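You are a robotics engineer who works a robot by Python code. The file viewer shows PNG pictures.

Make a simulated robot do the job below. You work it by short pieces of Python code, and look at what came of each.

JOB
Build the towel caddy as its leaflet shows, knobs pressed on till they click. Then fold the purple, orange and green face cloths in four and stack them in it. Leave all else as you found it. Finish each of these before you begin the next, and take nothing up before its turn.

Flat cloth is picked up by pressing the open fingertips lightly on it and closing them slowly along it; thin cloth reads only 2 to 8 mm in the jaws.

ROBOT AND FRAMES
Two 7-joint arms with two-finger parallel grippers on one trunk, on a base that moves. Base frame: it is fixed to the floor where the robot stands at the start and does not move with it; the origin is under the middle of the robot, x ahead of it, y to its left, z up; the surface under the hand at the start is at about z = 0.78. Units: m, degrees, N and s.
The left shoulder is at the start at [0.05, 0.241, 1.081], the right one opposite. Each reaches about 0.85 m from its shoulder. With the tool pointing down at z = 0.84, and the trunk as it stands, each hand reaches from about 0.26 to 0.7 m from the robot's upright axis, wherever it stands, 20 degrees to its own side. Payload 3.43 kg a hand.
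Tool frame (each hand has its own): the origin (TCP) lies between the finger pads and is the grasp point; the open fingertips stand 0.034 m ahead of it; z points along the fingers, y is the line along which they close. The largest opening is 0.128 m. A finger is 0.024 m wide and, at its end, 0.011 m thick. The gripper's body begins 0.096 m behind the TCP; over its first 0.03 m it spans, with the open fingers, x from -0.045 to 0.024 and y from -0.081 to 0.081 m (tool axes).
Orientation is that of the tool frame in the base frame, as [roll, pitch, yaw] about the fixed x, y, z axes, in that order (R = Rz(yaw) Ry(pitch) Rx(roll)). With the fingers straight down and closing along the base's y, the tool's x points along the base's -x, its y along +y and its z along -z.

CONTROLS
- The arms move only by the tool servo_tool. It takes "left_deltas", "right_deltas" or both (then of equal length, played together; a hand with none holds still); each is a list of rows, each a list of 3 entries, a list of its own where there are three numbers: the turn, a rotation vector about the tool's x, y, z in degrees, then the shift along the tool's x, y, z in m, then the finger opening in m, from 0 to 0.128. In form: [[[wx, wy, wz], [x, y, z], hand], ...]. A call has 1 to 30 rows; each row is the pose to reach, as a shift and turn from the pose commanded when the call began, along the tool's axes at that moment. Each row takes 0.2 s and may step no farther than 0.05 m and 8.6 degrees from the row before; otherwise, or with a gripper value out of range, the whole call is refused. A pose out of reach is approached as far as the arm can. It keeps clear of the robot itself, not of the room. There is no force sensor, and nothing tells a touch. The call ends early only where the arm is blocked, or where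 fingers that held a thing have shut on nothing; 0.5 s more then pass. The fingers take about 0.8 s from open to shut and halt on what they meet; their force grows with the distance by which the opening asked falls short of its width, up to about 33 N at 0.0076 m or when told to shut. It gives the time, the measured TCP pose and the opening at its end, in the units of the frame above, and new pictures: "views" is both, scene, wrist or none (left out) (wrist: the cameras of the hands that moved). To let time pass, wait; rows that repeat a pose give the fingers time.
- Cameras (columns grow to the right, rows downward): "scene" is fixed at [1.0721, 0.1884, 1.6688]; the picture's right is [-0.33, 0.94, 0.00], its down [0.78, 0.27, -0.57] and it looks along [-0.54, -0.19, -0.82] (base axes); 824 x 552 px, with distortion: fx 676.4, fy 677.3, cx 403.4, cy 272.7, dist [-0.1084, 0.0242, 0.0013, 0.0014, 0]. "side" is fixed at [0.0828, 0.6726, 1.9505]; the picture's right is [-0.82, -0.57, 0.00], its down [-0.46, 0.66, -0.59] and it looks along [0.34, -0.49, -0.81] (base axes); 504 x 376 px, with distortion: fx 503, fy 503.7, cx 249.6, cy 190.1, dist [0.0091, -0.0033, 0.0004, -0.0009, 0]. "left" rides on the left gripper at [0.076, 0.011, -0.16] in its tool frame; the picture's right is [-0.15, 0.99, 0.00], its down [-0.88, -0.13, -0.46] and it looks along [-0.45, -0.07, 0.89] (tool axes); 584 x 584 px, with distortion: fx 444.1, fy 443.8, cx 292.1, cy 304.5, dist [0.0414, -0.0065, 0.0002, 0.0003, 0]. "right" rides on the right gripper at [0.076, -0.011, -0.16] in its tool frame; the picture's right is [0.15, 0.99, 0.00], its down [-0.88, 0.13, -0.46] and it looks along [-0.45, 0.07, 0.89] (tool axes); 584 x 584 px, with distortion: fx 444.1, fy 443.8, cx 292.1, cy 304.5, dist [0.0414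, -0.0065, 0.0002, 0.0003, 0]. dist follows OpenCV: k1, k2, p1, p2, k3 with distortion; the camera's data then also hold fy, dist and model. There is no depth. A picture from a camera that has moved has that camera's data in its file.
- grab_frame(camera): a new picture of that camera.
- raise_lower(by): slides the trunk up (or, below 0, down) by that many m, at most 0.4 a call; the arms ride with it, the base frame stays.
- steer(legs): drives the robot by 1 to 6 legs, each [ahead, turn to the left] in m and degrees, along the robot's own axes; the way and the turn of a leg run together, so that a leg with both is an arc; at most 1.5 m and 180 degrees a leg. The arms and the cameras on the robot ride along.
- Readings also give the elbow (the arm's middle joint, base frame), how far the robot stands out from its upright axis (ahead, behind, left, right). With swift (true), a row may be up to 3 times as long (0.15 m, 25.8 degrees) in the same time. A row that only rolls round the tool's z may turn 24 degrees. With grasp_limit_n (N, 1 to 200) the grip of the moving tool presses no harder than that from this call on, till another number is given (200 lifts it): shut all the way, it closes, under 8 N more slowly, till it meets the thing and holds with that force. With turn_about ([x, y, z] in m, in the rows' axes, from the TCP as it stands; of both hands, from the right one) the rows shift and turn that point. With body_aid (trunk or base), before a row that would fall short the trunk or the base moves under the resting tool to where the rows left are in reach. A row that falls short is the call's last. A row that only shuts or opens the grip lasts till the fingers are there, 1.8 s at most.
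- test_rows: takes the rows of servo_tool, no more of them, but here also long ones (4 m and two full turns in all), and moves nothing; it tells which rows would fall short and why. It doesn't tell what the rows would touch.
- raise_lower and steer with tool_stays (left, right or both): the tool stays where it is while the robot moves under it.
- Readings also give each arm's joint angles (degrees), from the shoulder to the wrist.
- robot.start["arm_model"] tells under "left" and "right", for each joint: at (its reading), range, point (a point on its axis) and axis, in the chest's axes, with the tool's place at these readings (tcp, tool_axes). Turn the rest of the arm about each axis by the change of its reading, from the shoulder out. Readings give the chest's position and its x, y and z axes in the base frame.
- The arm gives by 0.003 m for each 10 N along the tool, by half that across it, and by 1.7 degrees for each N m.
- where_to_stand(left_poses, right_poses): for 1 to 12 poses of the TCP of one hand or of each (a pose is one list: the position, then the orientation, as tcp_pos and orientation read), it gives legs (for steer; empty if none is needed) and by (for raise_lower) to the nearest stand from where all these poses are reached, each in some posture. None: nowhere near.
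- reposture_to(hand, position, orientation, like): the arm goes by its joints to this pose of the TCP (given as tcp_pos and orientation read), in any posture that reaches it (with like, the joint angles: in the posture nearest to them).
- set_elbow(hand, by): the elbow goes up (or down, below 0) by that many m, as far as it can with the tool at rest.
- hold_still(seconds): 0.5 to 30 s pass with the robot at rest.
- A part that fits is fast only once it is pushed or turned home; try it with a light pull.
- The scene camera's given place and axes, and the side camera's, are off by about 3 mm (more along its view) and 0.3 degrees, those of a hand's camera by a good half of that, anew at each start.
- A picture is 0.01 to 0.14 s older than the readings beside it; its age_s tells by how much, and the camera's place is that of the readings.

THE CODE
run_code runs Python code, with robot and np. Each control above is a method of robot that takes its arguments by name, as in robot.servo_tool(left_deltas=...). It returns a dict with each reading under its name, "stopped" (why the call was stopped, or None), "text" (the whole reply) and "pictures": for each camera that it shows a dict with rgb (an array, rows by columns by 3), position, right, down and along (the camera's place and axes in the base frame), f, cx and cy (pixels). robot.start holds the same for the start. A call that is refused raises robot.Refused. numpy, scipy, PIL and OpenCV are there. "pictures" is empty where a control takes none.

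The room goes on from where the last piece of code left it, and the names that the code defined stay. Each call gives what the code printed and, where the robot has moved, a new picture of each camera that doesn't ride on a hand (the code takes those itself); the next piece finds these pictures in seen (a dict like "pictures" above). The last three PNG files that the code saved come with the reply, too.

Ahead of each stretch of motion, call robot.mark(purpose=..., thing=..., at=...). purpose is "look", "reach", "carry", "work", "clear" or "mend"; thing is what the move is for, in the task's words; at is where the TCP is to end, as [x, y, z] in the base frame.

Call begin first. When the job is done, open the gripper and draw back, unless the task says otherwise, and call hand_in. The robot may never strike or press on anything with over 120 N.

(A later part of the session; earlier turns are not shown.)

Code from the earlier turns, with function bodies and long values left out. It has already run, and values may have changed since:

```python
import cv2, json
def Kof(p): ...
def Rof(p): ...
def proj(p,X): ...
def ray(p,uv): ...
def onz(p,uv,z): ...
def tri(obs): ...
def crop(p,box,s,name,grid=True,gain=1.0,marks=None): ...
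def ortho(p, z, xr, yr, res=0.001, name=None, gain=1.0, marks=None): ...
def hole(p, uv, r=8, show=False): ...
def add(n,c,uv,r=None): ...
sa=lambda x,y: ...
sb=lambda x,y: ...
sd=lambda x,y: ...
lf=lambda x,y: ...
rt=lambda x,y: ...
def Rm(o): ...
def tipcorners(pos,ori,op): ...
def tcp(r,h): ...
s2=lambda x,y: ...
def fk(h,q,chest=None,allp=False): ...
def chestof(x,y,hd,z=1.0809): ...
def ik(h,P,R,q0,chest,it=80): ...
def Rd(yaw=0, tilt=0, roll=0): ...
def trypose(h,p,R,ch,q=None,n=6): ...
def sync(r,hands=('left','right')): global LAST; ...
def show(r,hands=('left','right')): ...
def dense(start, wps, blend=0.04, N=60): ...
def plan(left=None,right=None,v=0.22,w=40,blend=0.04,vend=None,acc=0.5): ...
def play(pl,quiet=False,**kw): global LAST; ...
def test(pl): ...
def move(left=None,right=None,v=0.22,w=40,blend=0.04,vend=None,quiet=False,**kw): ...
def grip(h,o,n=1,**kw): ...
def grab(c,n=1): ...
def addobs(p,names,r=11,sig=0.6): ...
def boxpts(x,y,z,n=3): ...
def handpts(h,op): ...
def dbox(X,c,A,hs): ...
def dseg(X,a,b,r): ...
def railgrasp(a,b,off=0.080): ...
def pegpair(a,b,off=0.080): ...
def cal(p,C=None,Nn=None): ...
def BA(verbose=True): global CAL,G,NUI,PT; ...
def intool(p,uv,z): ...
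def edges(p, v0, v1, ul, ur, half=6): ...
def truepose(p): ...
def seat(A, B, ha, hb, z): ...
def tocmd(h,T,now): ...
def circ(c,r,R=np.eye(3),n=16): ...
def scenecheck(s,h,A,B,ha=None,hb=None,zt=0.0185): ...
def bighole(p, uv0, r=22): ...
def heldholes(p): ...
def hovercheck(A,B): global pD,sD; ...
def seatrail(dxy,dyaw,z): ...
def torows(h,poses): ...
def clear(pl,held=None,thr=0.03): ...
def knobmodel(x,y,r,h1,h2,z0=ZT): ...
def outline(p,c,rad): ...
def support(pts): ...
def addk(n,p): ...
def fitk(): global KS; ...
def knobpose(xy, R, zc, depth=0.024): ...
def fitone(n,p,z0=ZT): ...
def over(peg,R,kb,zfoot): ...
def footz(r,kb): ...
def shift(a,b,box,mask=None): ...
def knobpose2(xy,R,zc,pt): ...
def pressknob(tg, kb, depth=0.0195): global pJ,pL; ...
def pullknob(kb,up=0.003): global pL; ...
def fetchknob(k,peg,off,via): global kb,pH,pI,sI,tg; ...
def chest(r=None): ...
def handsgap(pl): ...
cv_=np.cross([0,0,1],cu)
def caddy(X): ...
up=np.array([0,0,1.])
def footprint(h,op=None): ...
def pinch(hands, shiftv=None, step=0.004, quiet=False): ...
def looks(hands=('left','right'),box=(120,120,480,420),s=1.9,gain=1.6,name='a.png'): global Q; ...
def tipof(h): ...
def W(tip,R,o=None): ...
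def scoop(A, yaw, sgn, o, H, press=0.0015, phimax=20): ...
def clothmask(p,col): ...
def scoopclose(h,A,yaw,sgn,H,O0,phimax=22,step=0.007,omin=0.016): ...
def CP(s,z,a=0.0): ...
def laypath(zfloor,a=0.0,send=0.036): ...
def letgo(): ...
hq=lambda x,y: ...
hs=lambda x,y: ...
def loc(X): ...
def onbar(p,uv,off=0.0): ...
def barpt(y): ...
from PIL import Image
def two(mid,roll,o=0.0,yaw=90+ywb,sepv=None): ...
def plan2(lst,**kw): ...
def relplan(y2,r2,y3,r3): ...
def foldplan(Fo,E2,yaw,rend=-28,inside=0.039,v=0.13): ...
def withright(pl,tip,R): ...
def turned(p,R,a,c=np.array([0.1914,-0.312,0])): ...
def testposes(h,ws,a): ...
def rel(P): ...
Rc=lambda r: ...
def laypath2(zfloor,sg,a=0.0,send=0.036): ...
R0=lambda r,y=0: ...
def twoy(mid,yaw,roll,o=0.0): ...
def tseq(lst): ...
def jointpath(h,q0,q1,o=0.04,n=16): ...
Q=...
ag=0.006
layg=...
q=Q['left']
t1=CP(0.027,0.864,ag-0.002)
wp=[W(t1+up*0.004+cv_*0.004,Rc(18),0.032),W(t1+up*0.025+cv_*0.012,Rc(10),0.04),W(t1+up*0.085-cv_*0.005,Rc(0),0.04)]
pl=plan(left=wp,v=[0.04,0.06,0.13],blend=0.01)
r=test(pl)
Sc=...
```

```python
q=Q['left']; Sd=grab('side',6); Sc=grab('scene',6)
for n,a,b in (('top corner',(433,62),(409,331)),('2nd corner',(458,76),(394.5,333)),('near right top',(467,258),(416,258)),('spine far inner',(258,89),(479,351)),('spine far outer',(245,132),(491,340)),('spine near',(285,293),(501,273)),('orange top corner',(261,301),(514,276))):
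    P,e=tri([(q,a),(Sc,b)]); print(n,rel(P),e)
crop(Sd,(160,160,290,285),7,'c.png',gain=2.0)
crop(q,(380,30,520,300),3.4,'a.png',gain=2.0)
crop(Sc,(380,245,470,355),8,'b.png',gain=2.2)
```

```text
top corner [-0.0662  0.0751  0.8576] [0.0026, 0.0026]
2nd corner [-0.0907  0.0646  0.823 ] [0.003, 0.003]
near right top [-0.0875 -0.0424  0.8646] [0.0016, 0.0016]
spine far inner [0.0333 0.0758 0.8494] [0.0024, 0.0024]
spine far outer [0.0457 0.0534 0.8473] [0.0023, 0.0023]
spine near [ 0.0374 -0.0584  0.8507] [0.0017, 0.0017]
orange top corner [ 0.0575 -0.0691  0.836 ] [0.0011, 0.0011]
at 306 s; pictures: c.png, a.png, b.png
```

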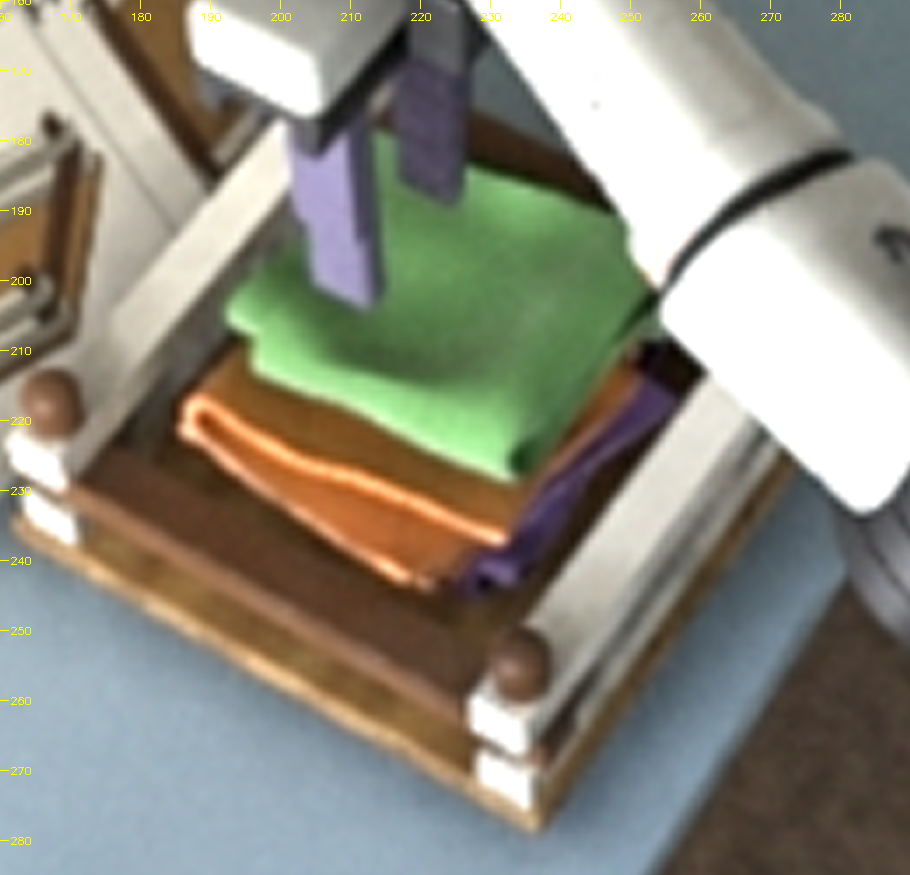

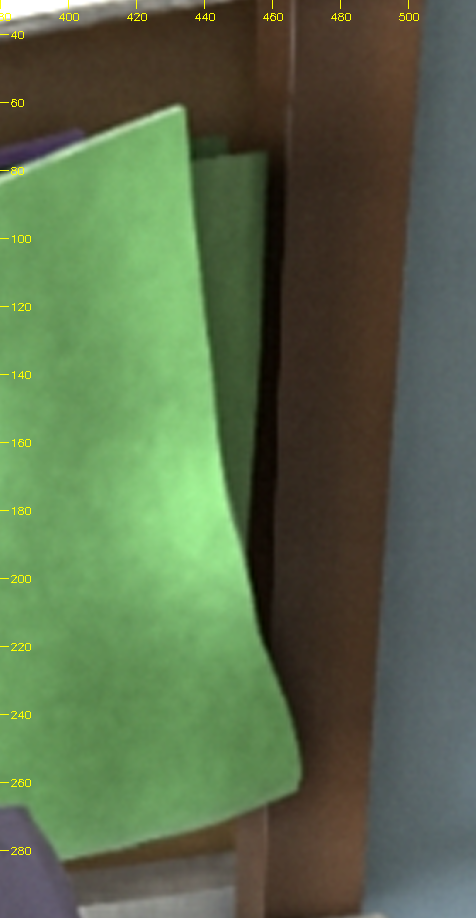

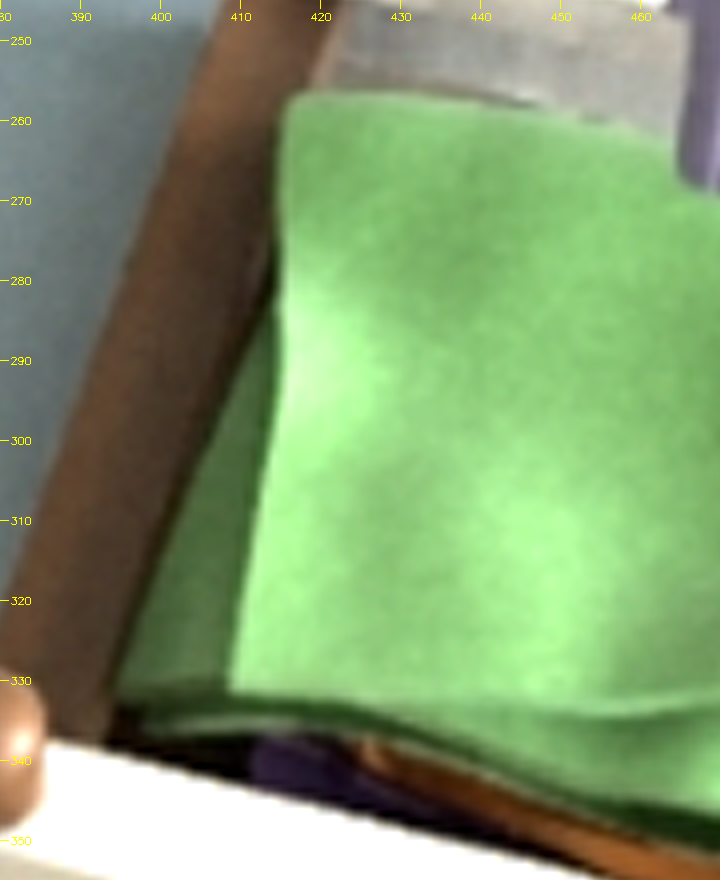

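```python
wp=[W(CP(-0.02,1.0,-0.005),Rc(-4),0.06),W((0.58,-0.17,1.0),Rd(178,0,-14),0.08)]
pl=plan(left=wp,v=0.2,blend=0.04); r=test(pl); c=clear(pl,thr=0.06); handsgap(pl)
if 'every' in r['text']:
    robot.mark(purpose='clear',thing='towel caddy with the three face cloths',at=[float(v) for v in wp[-1][0]])
    play(pl)
    looks(hands=('left',),box=(0,0,400,440),s=2.2,gain=1.7)
    Sc=grab('scene',6); crop(Sc,(350,200,580,430),4.2,'b.png',gain=1.6)
    Sd=grab('side',6); crop(Sd,(150,150,300,290),6.5,'c.png',gain=1.9)
```

```text
rows 10 every row is in reach
left clearances {}
gap between hands (0.387, 9)
rows 10 t 308.8 stopped None
  left [ 0.5784 -0.1787  1.0322] [-165.9, 0.1, -1.9] op 0.0798 err mm [-1.3 -0.5 -0.8] deg [0.1 0.1 0.1] q [-20.8, 142.6, 44.5, 118.2, -47.1, 90.3, 69.7] el [0.468, 0.039, 1.314]
at 309 s; pictures: scene, side, a.png, b.png, c.png
```

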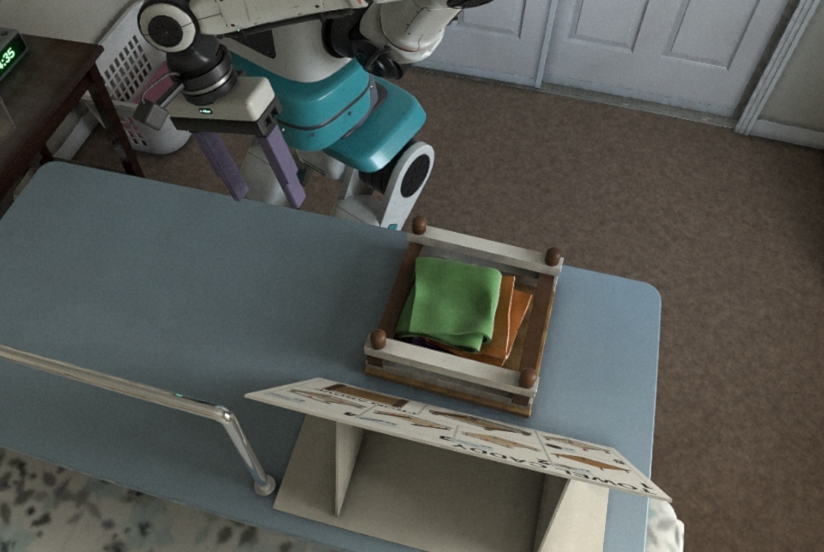

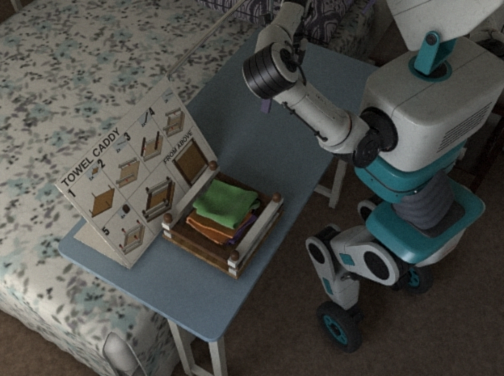

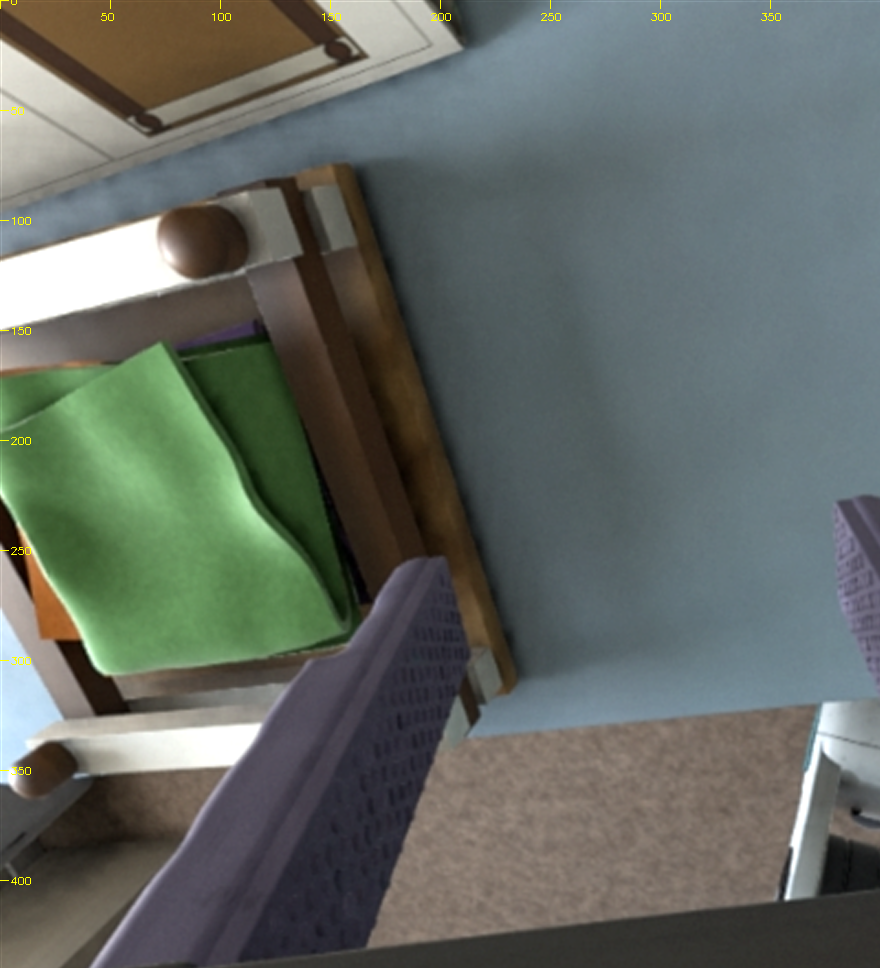

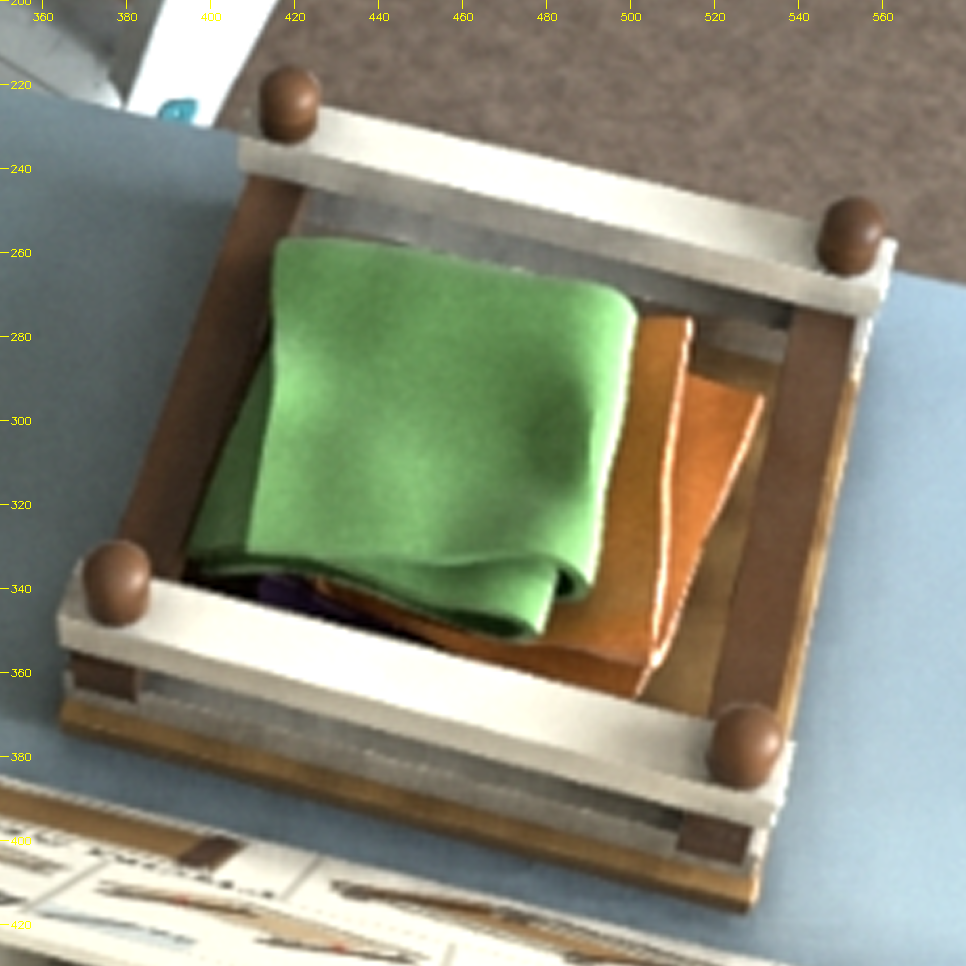

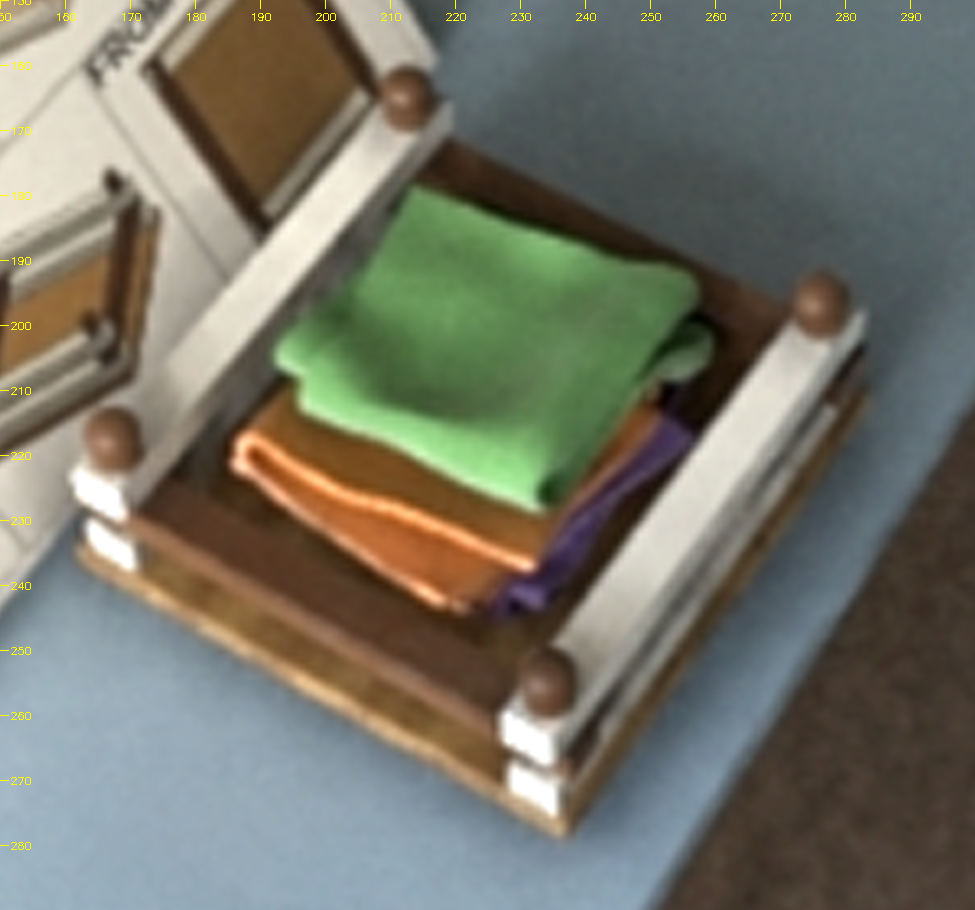

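```python
A0=grab('scene',3)['rgb'].astype(float)
r=robot.hold_still(seconds=2); print(r['left_opening'],r['right_opening'],r['left_tcp_pos'],r['right_tcp_pos'])
S1=grab('scene',3); A1=S1['rgb'].astype(float); D1=grab('side',3)
dd=cv2.GaussianBlur(np.abs(A1-A0).mean(2),(0,0),1.5)[220:400,370:560]; print('max change in caddy area',dd.max().round(1))
st=robot.start['pictures']
Image.fromarray(np.vstack([st['scene']['rgb'],S1['rgb']])).save('a.png')
Image.fromarray(cv2.resize(np.hstack([st['side']['rgb'],D1['rgb']]),None,fx=1.5,fy=1.5,interpolation=cv2.INTER_CUBIC)).save('b.png')
```

```text
0.0798 0.0468 [0.5787, -0.1784, 1.0326] [0.6076, -0.7332, 1.0019]
max change in caddy area 5.0
at 311 s; pictures: scene, side, a.png, b.png
```

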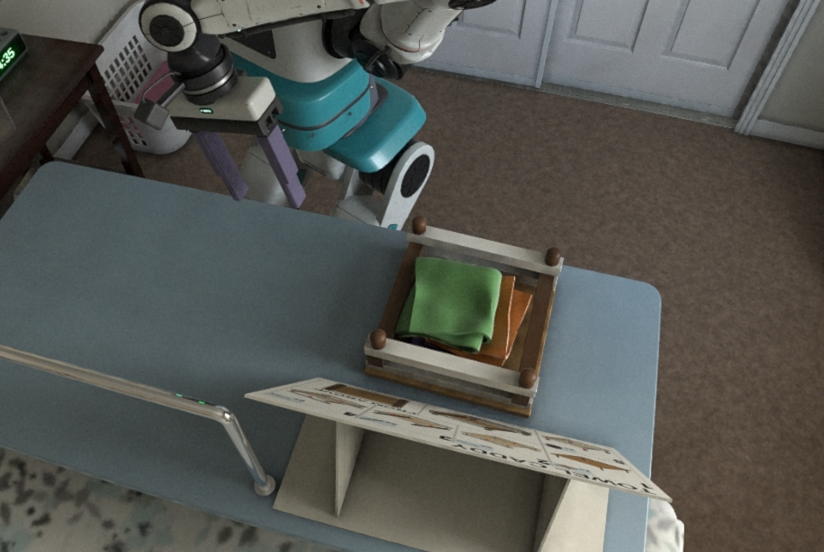

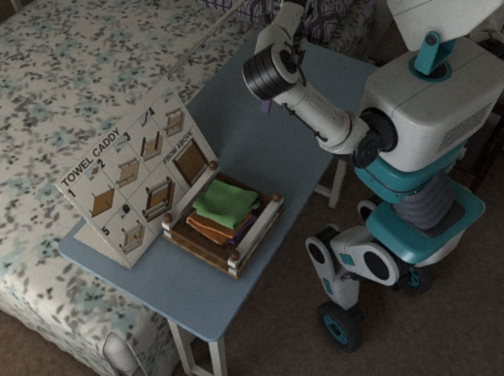

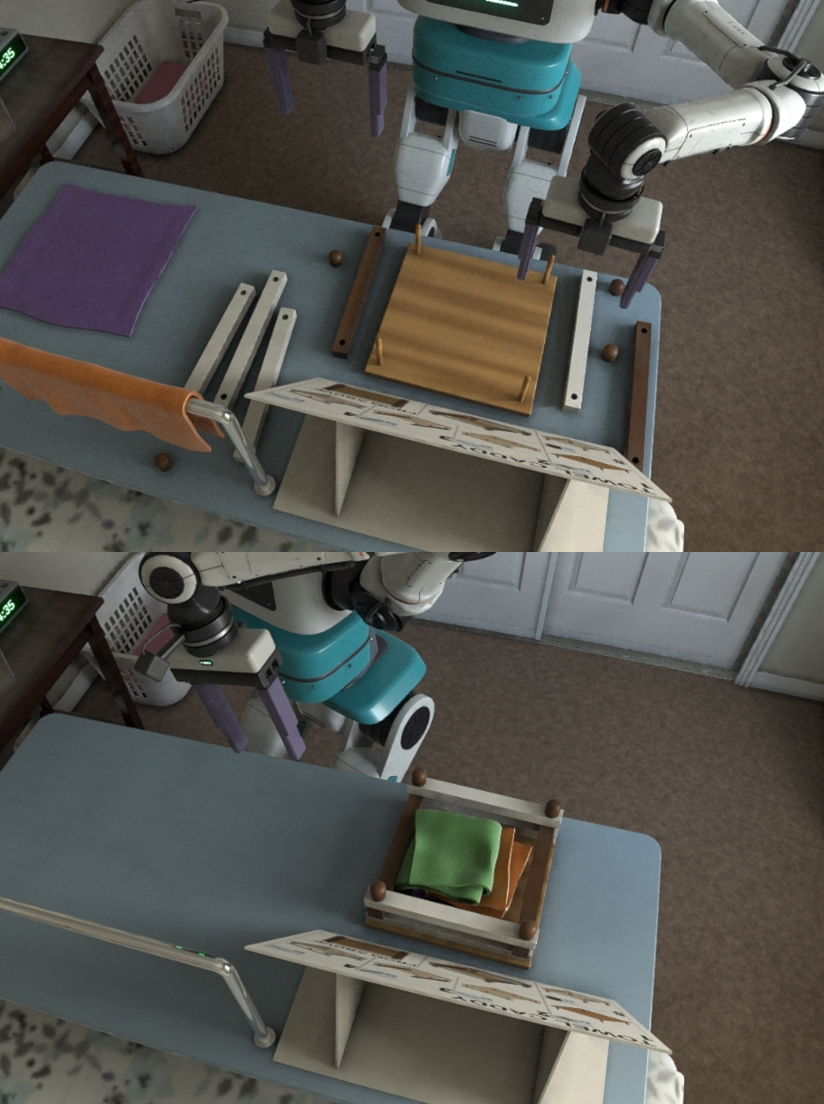

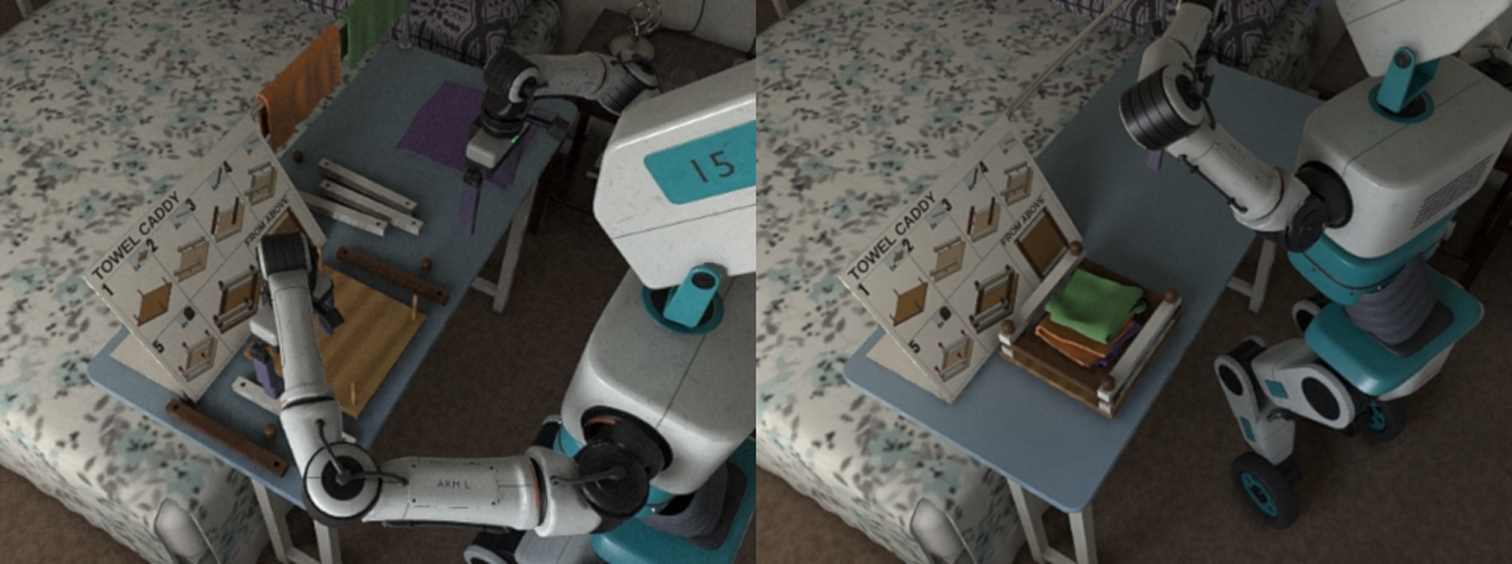

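```python
print('lamp base',onz(st['side'],(421,33),0.70))
a=crop(st['side'],(360,0,504,110),4.5,None,gain=2.2); b=crop(D1,(360,0,504,110),4.5,None,gain=2.2)
Image.fromarray(np.hstack([a,b])).save('b.png')
a=crop(st['scene'],(0,0,130,190),4,None,gain=2.2); b=crop(S1,(0,0,130,190),4,None,gain=2.2)
Image.fromarray(np.hstack([a,b])).save('c.png')
Image.fromarray(np.hstack([np.clip(grab(h,1)['rgb']*1.4,0,255).astype(np.uint8) for h in ('left','right')])).save('a.png')
print(r['right_elbow'])
```

```text
lamp base [ 0.4823 -1.1118  0.7   ]
[0.2829, -0.84, 1.06]
at 311 s; pictures: b.png, c.png, a.png
```

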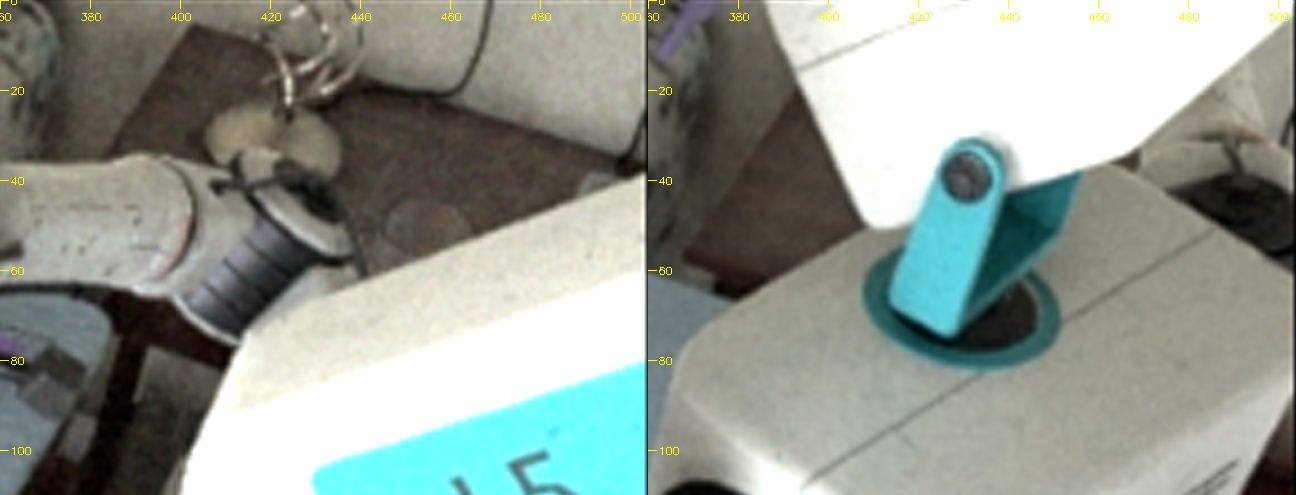

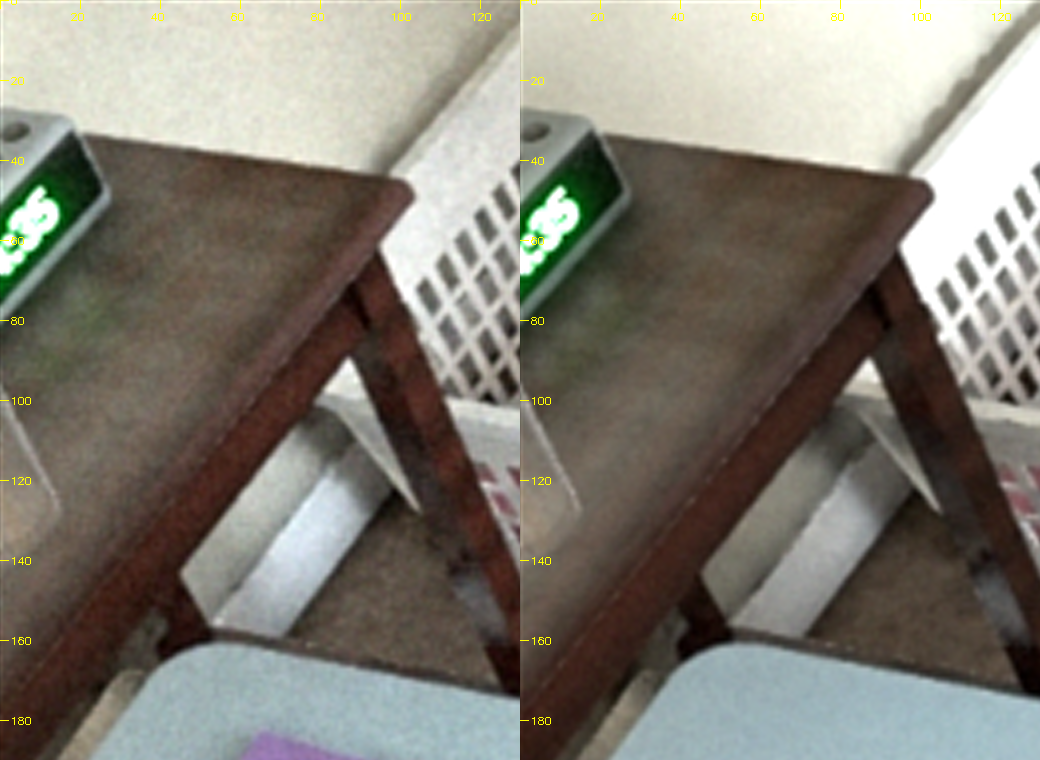

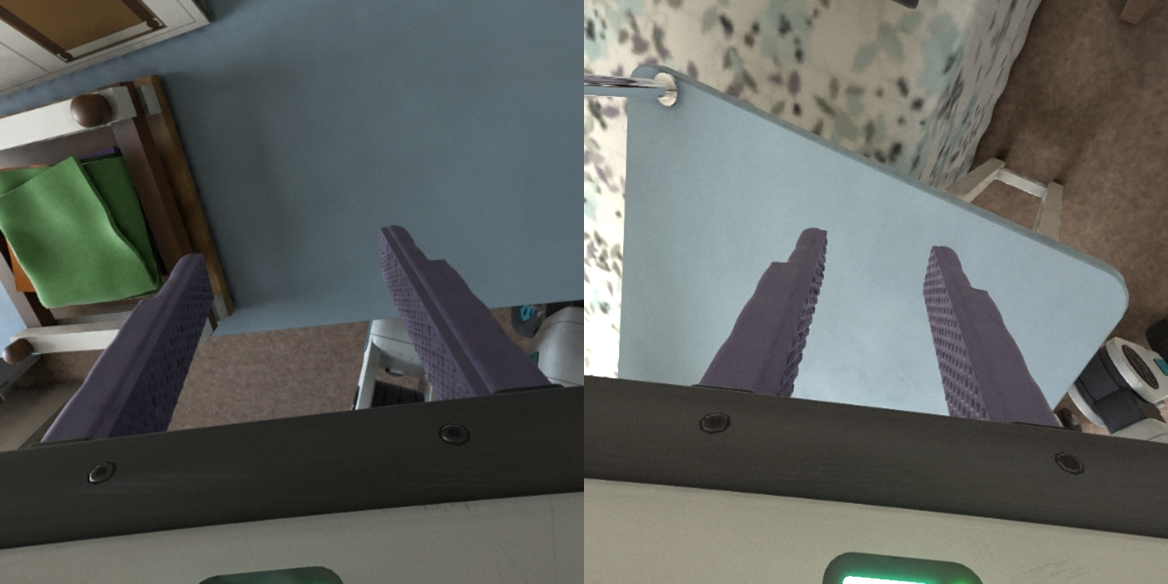

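Request:
hand_in()

```text
Handed in.
```

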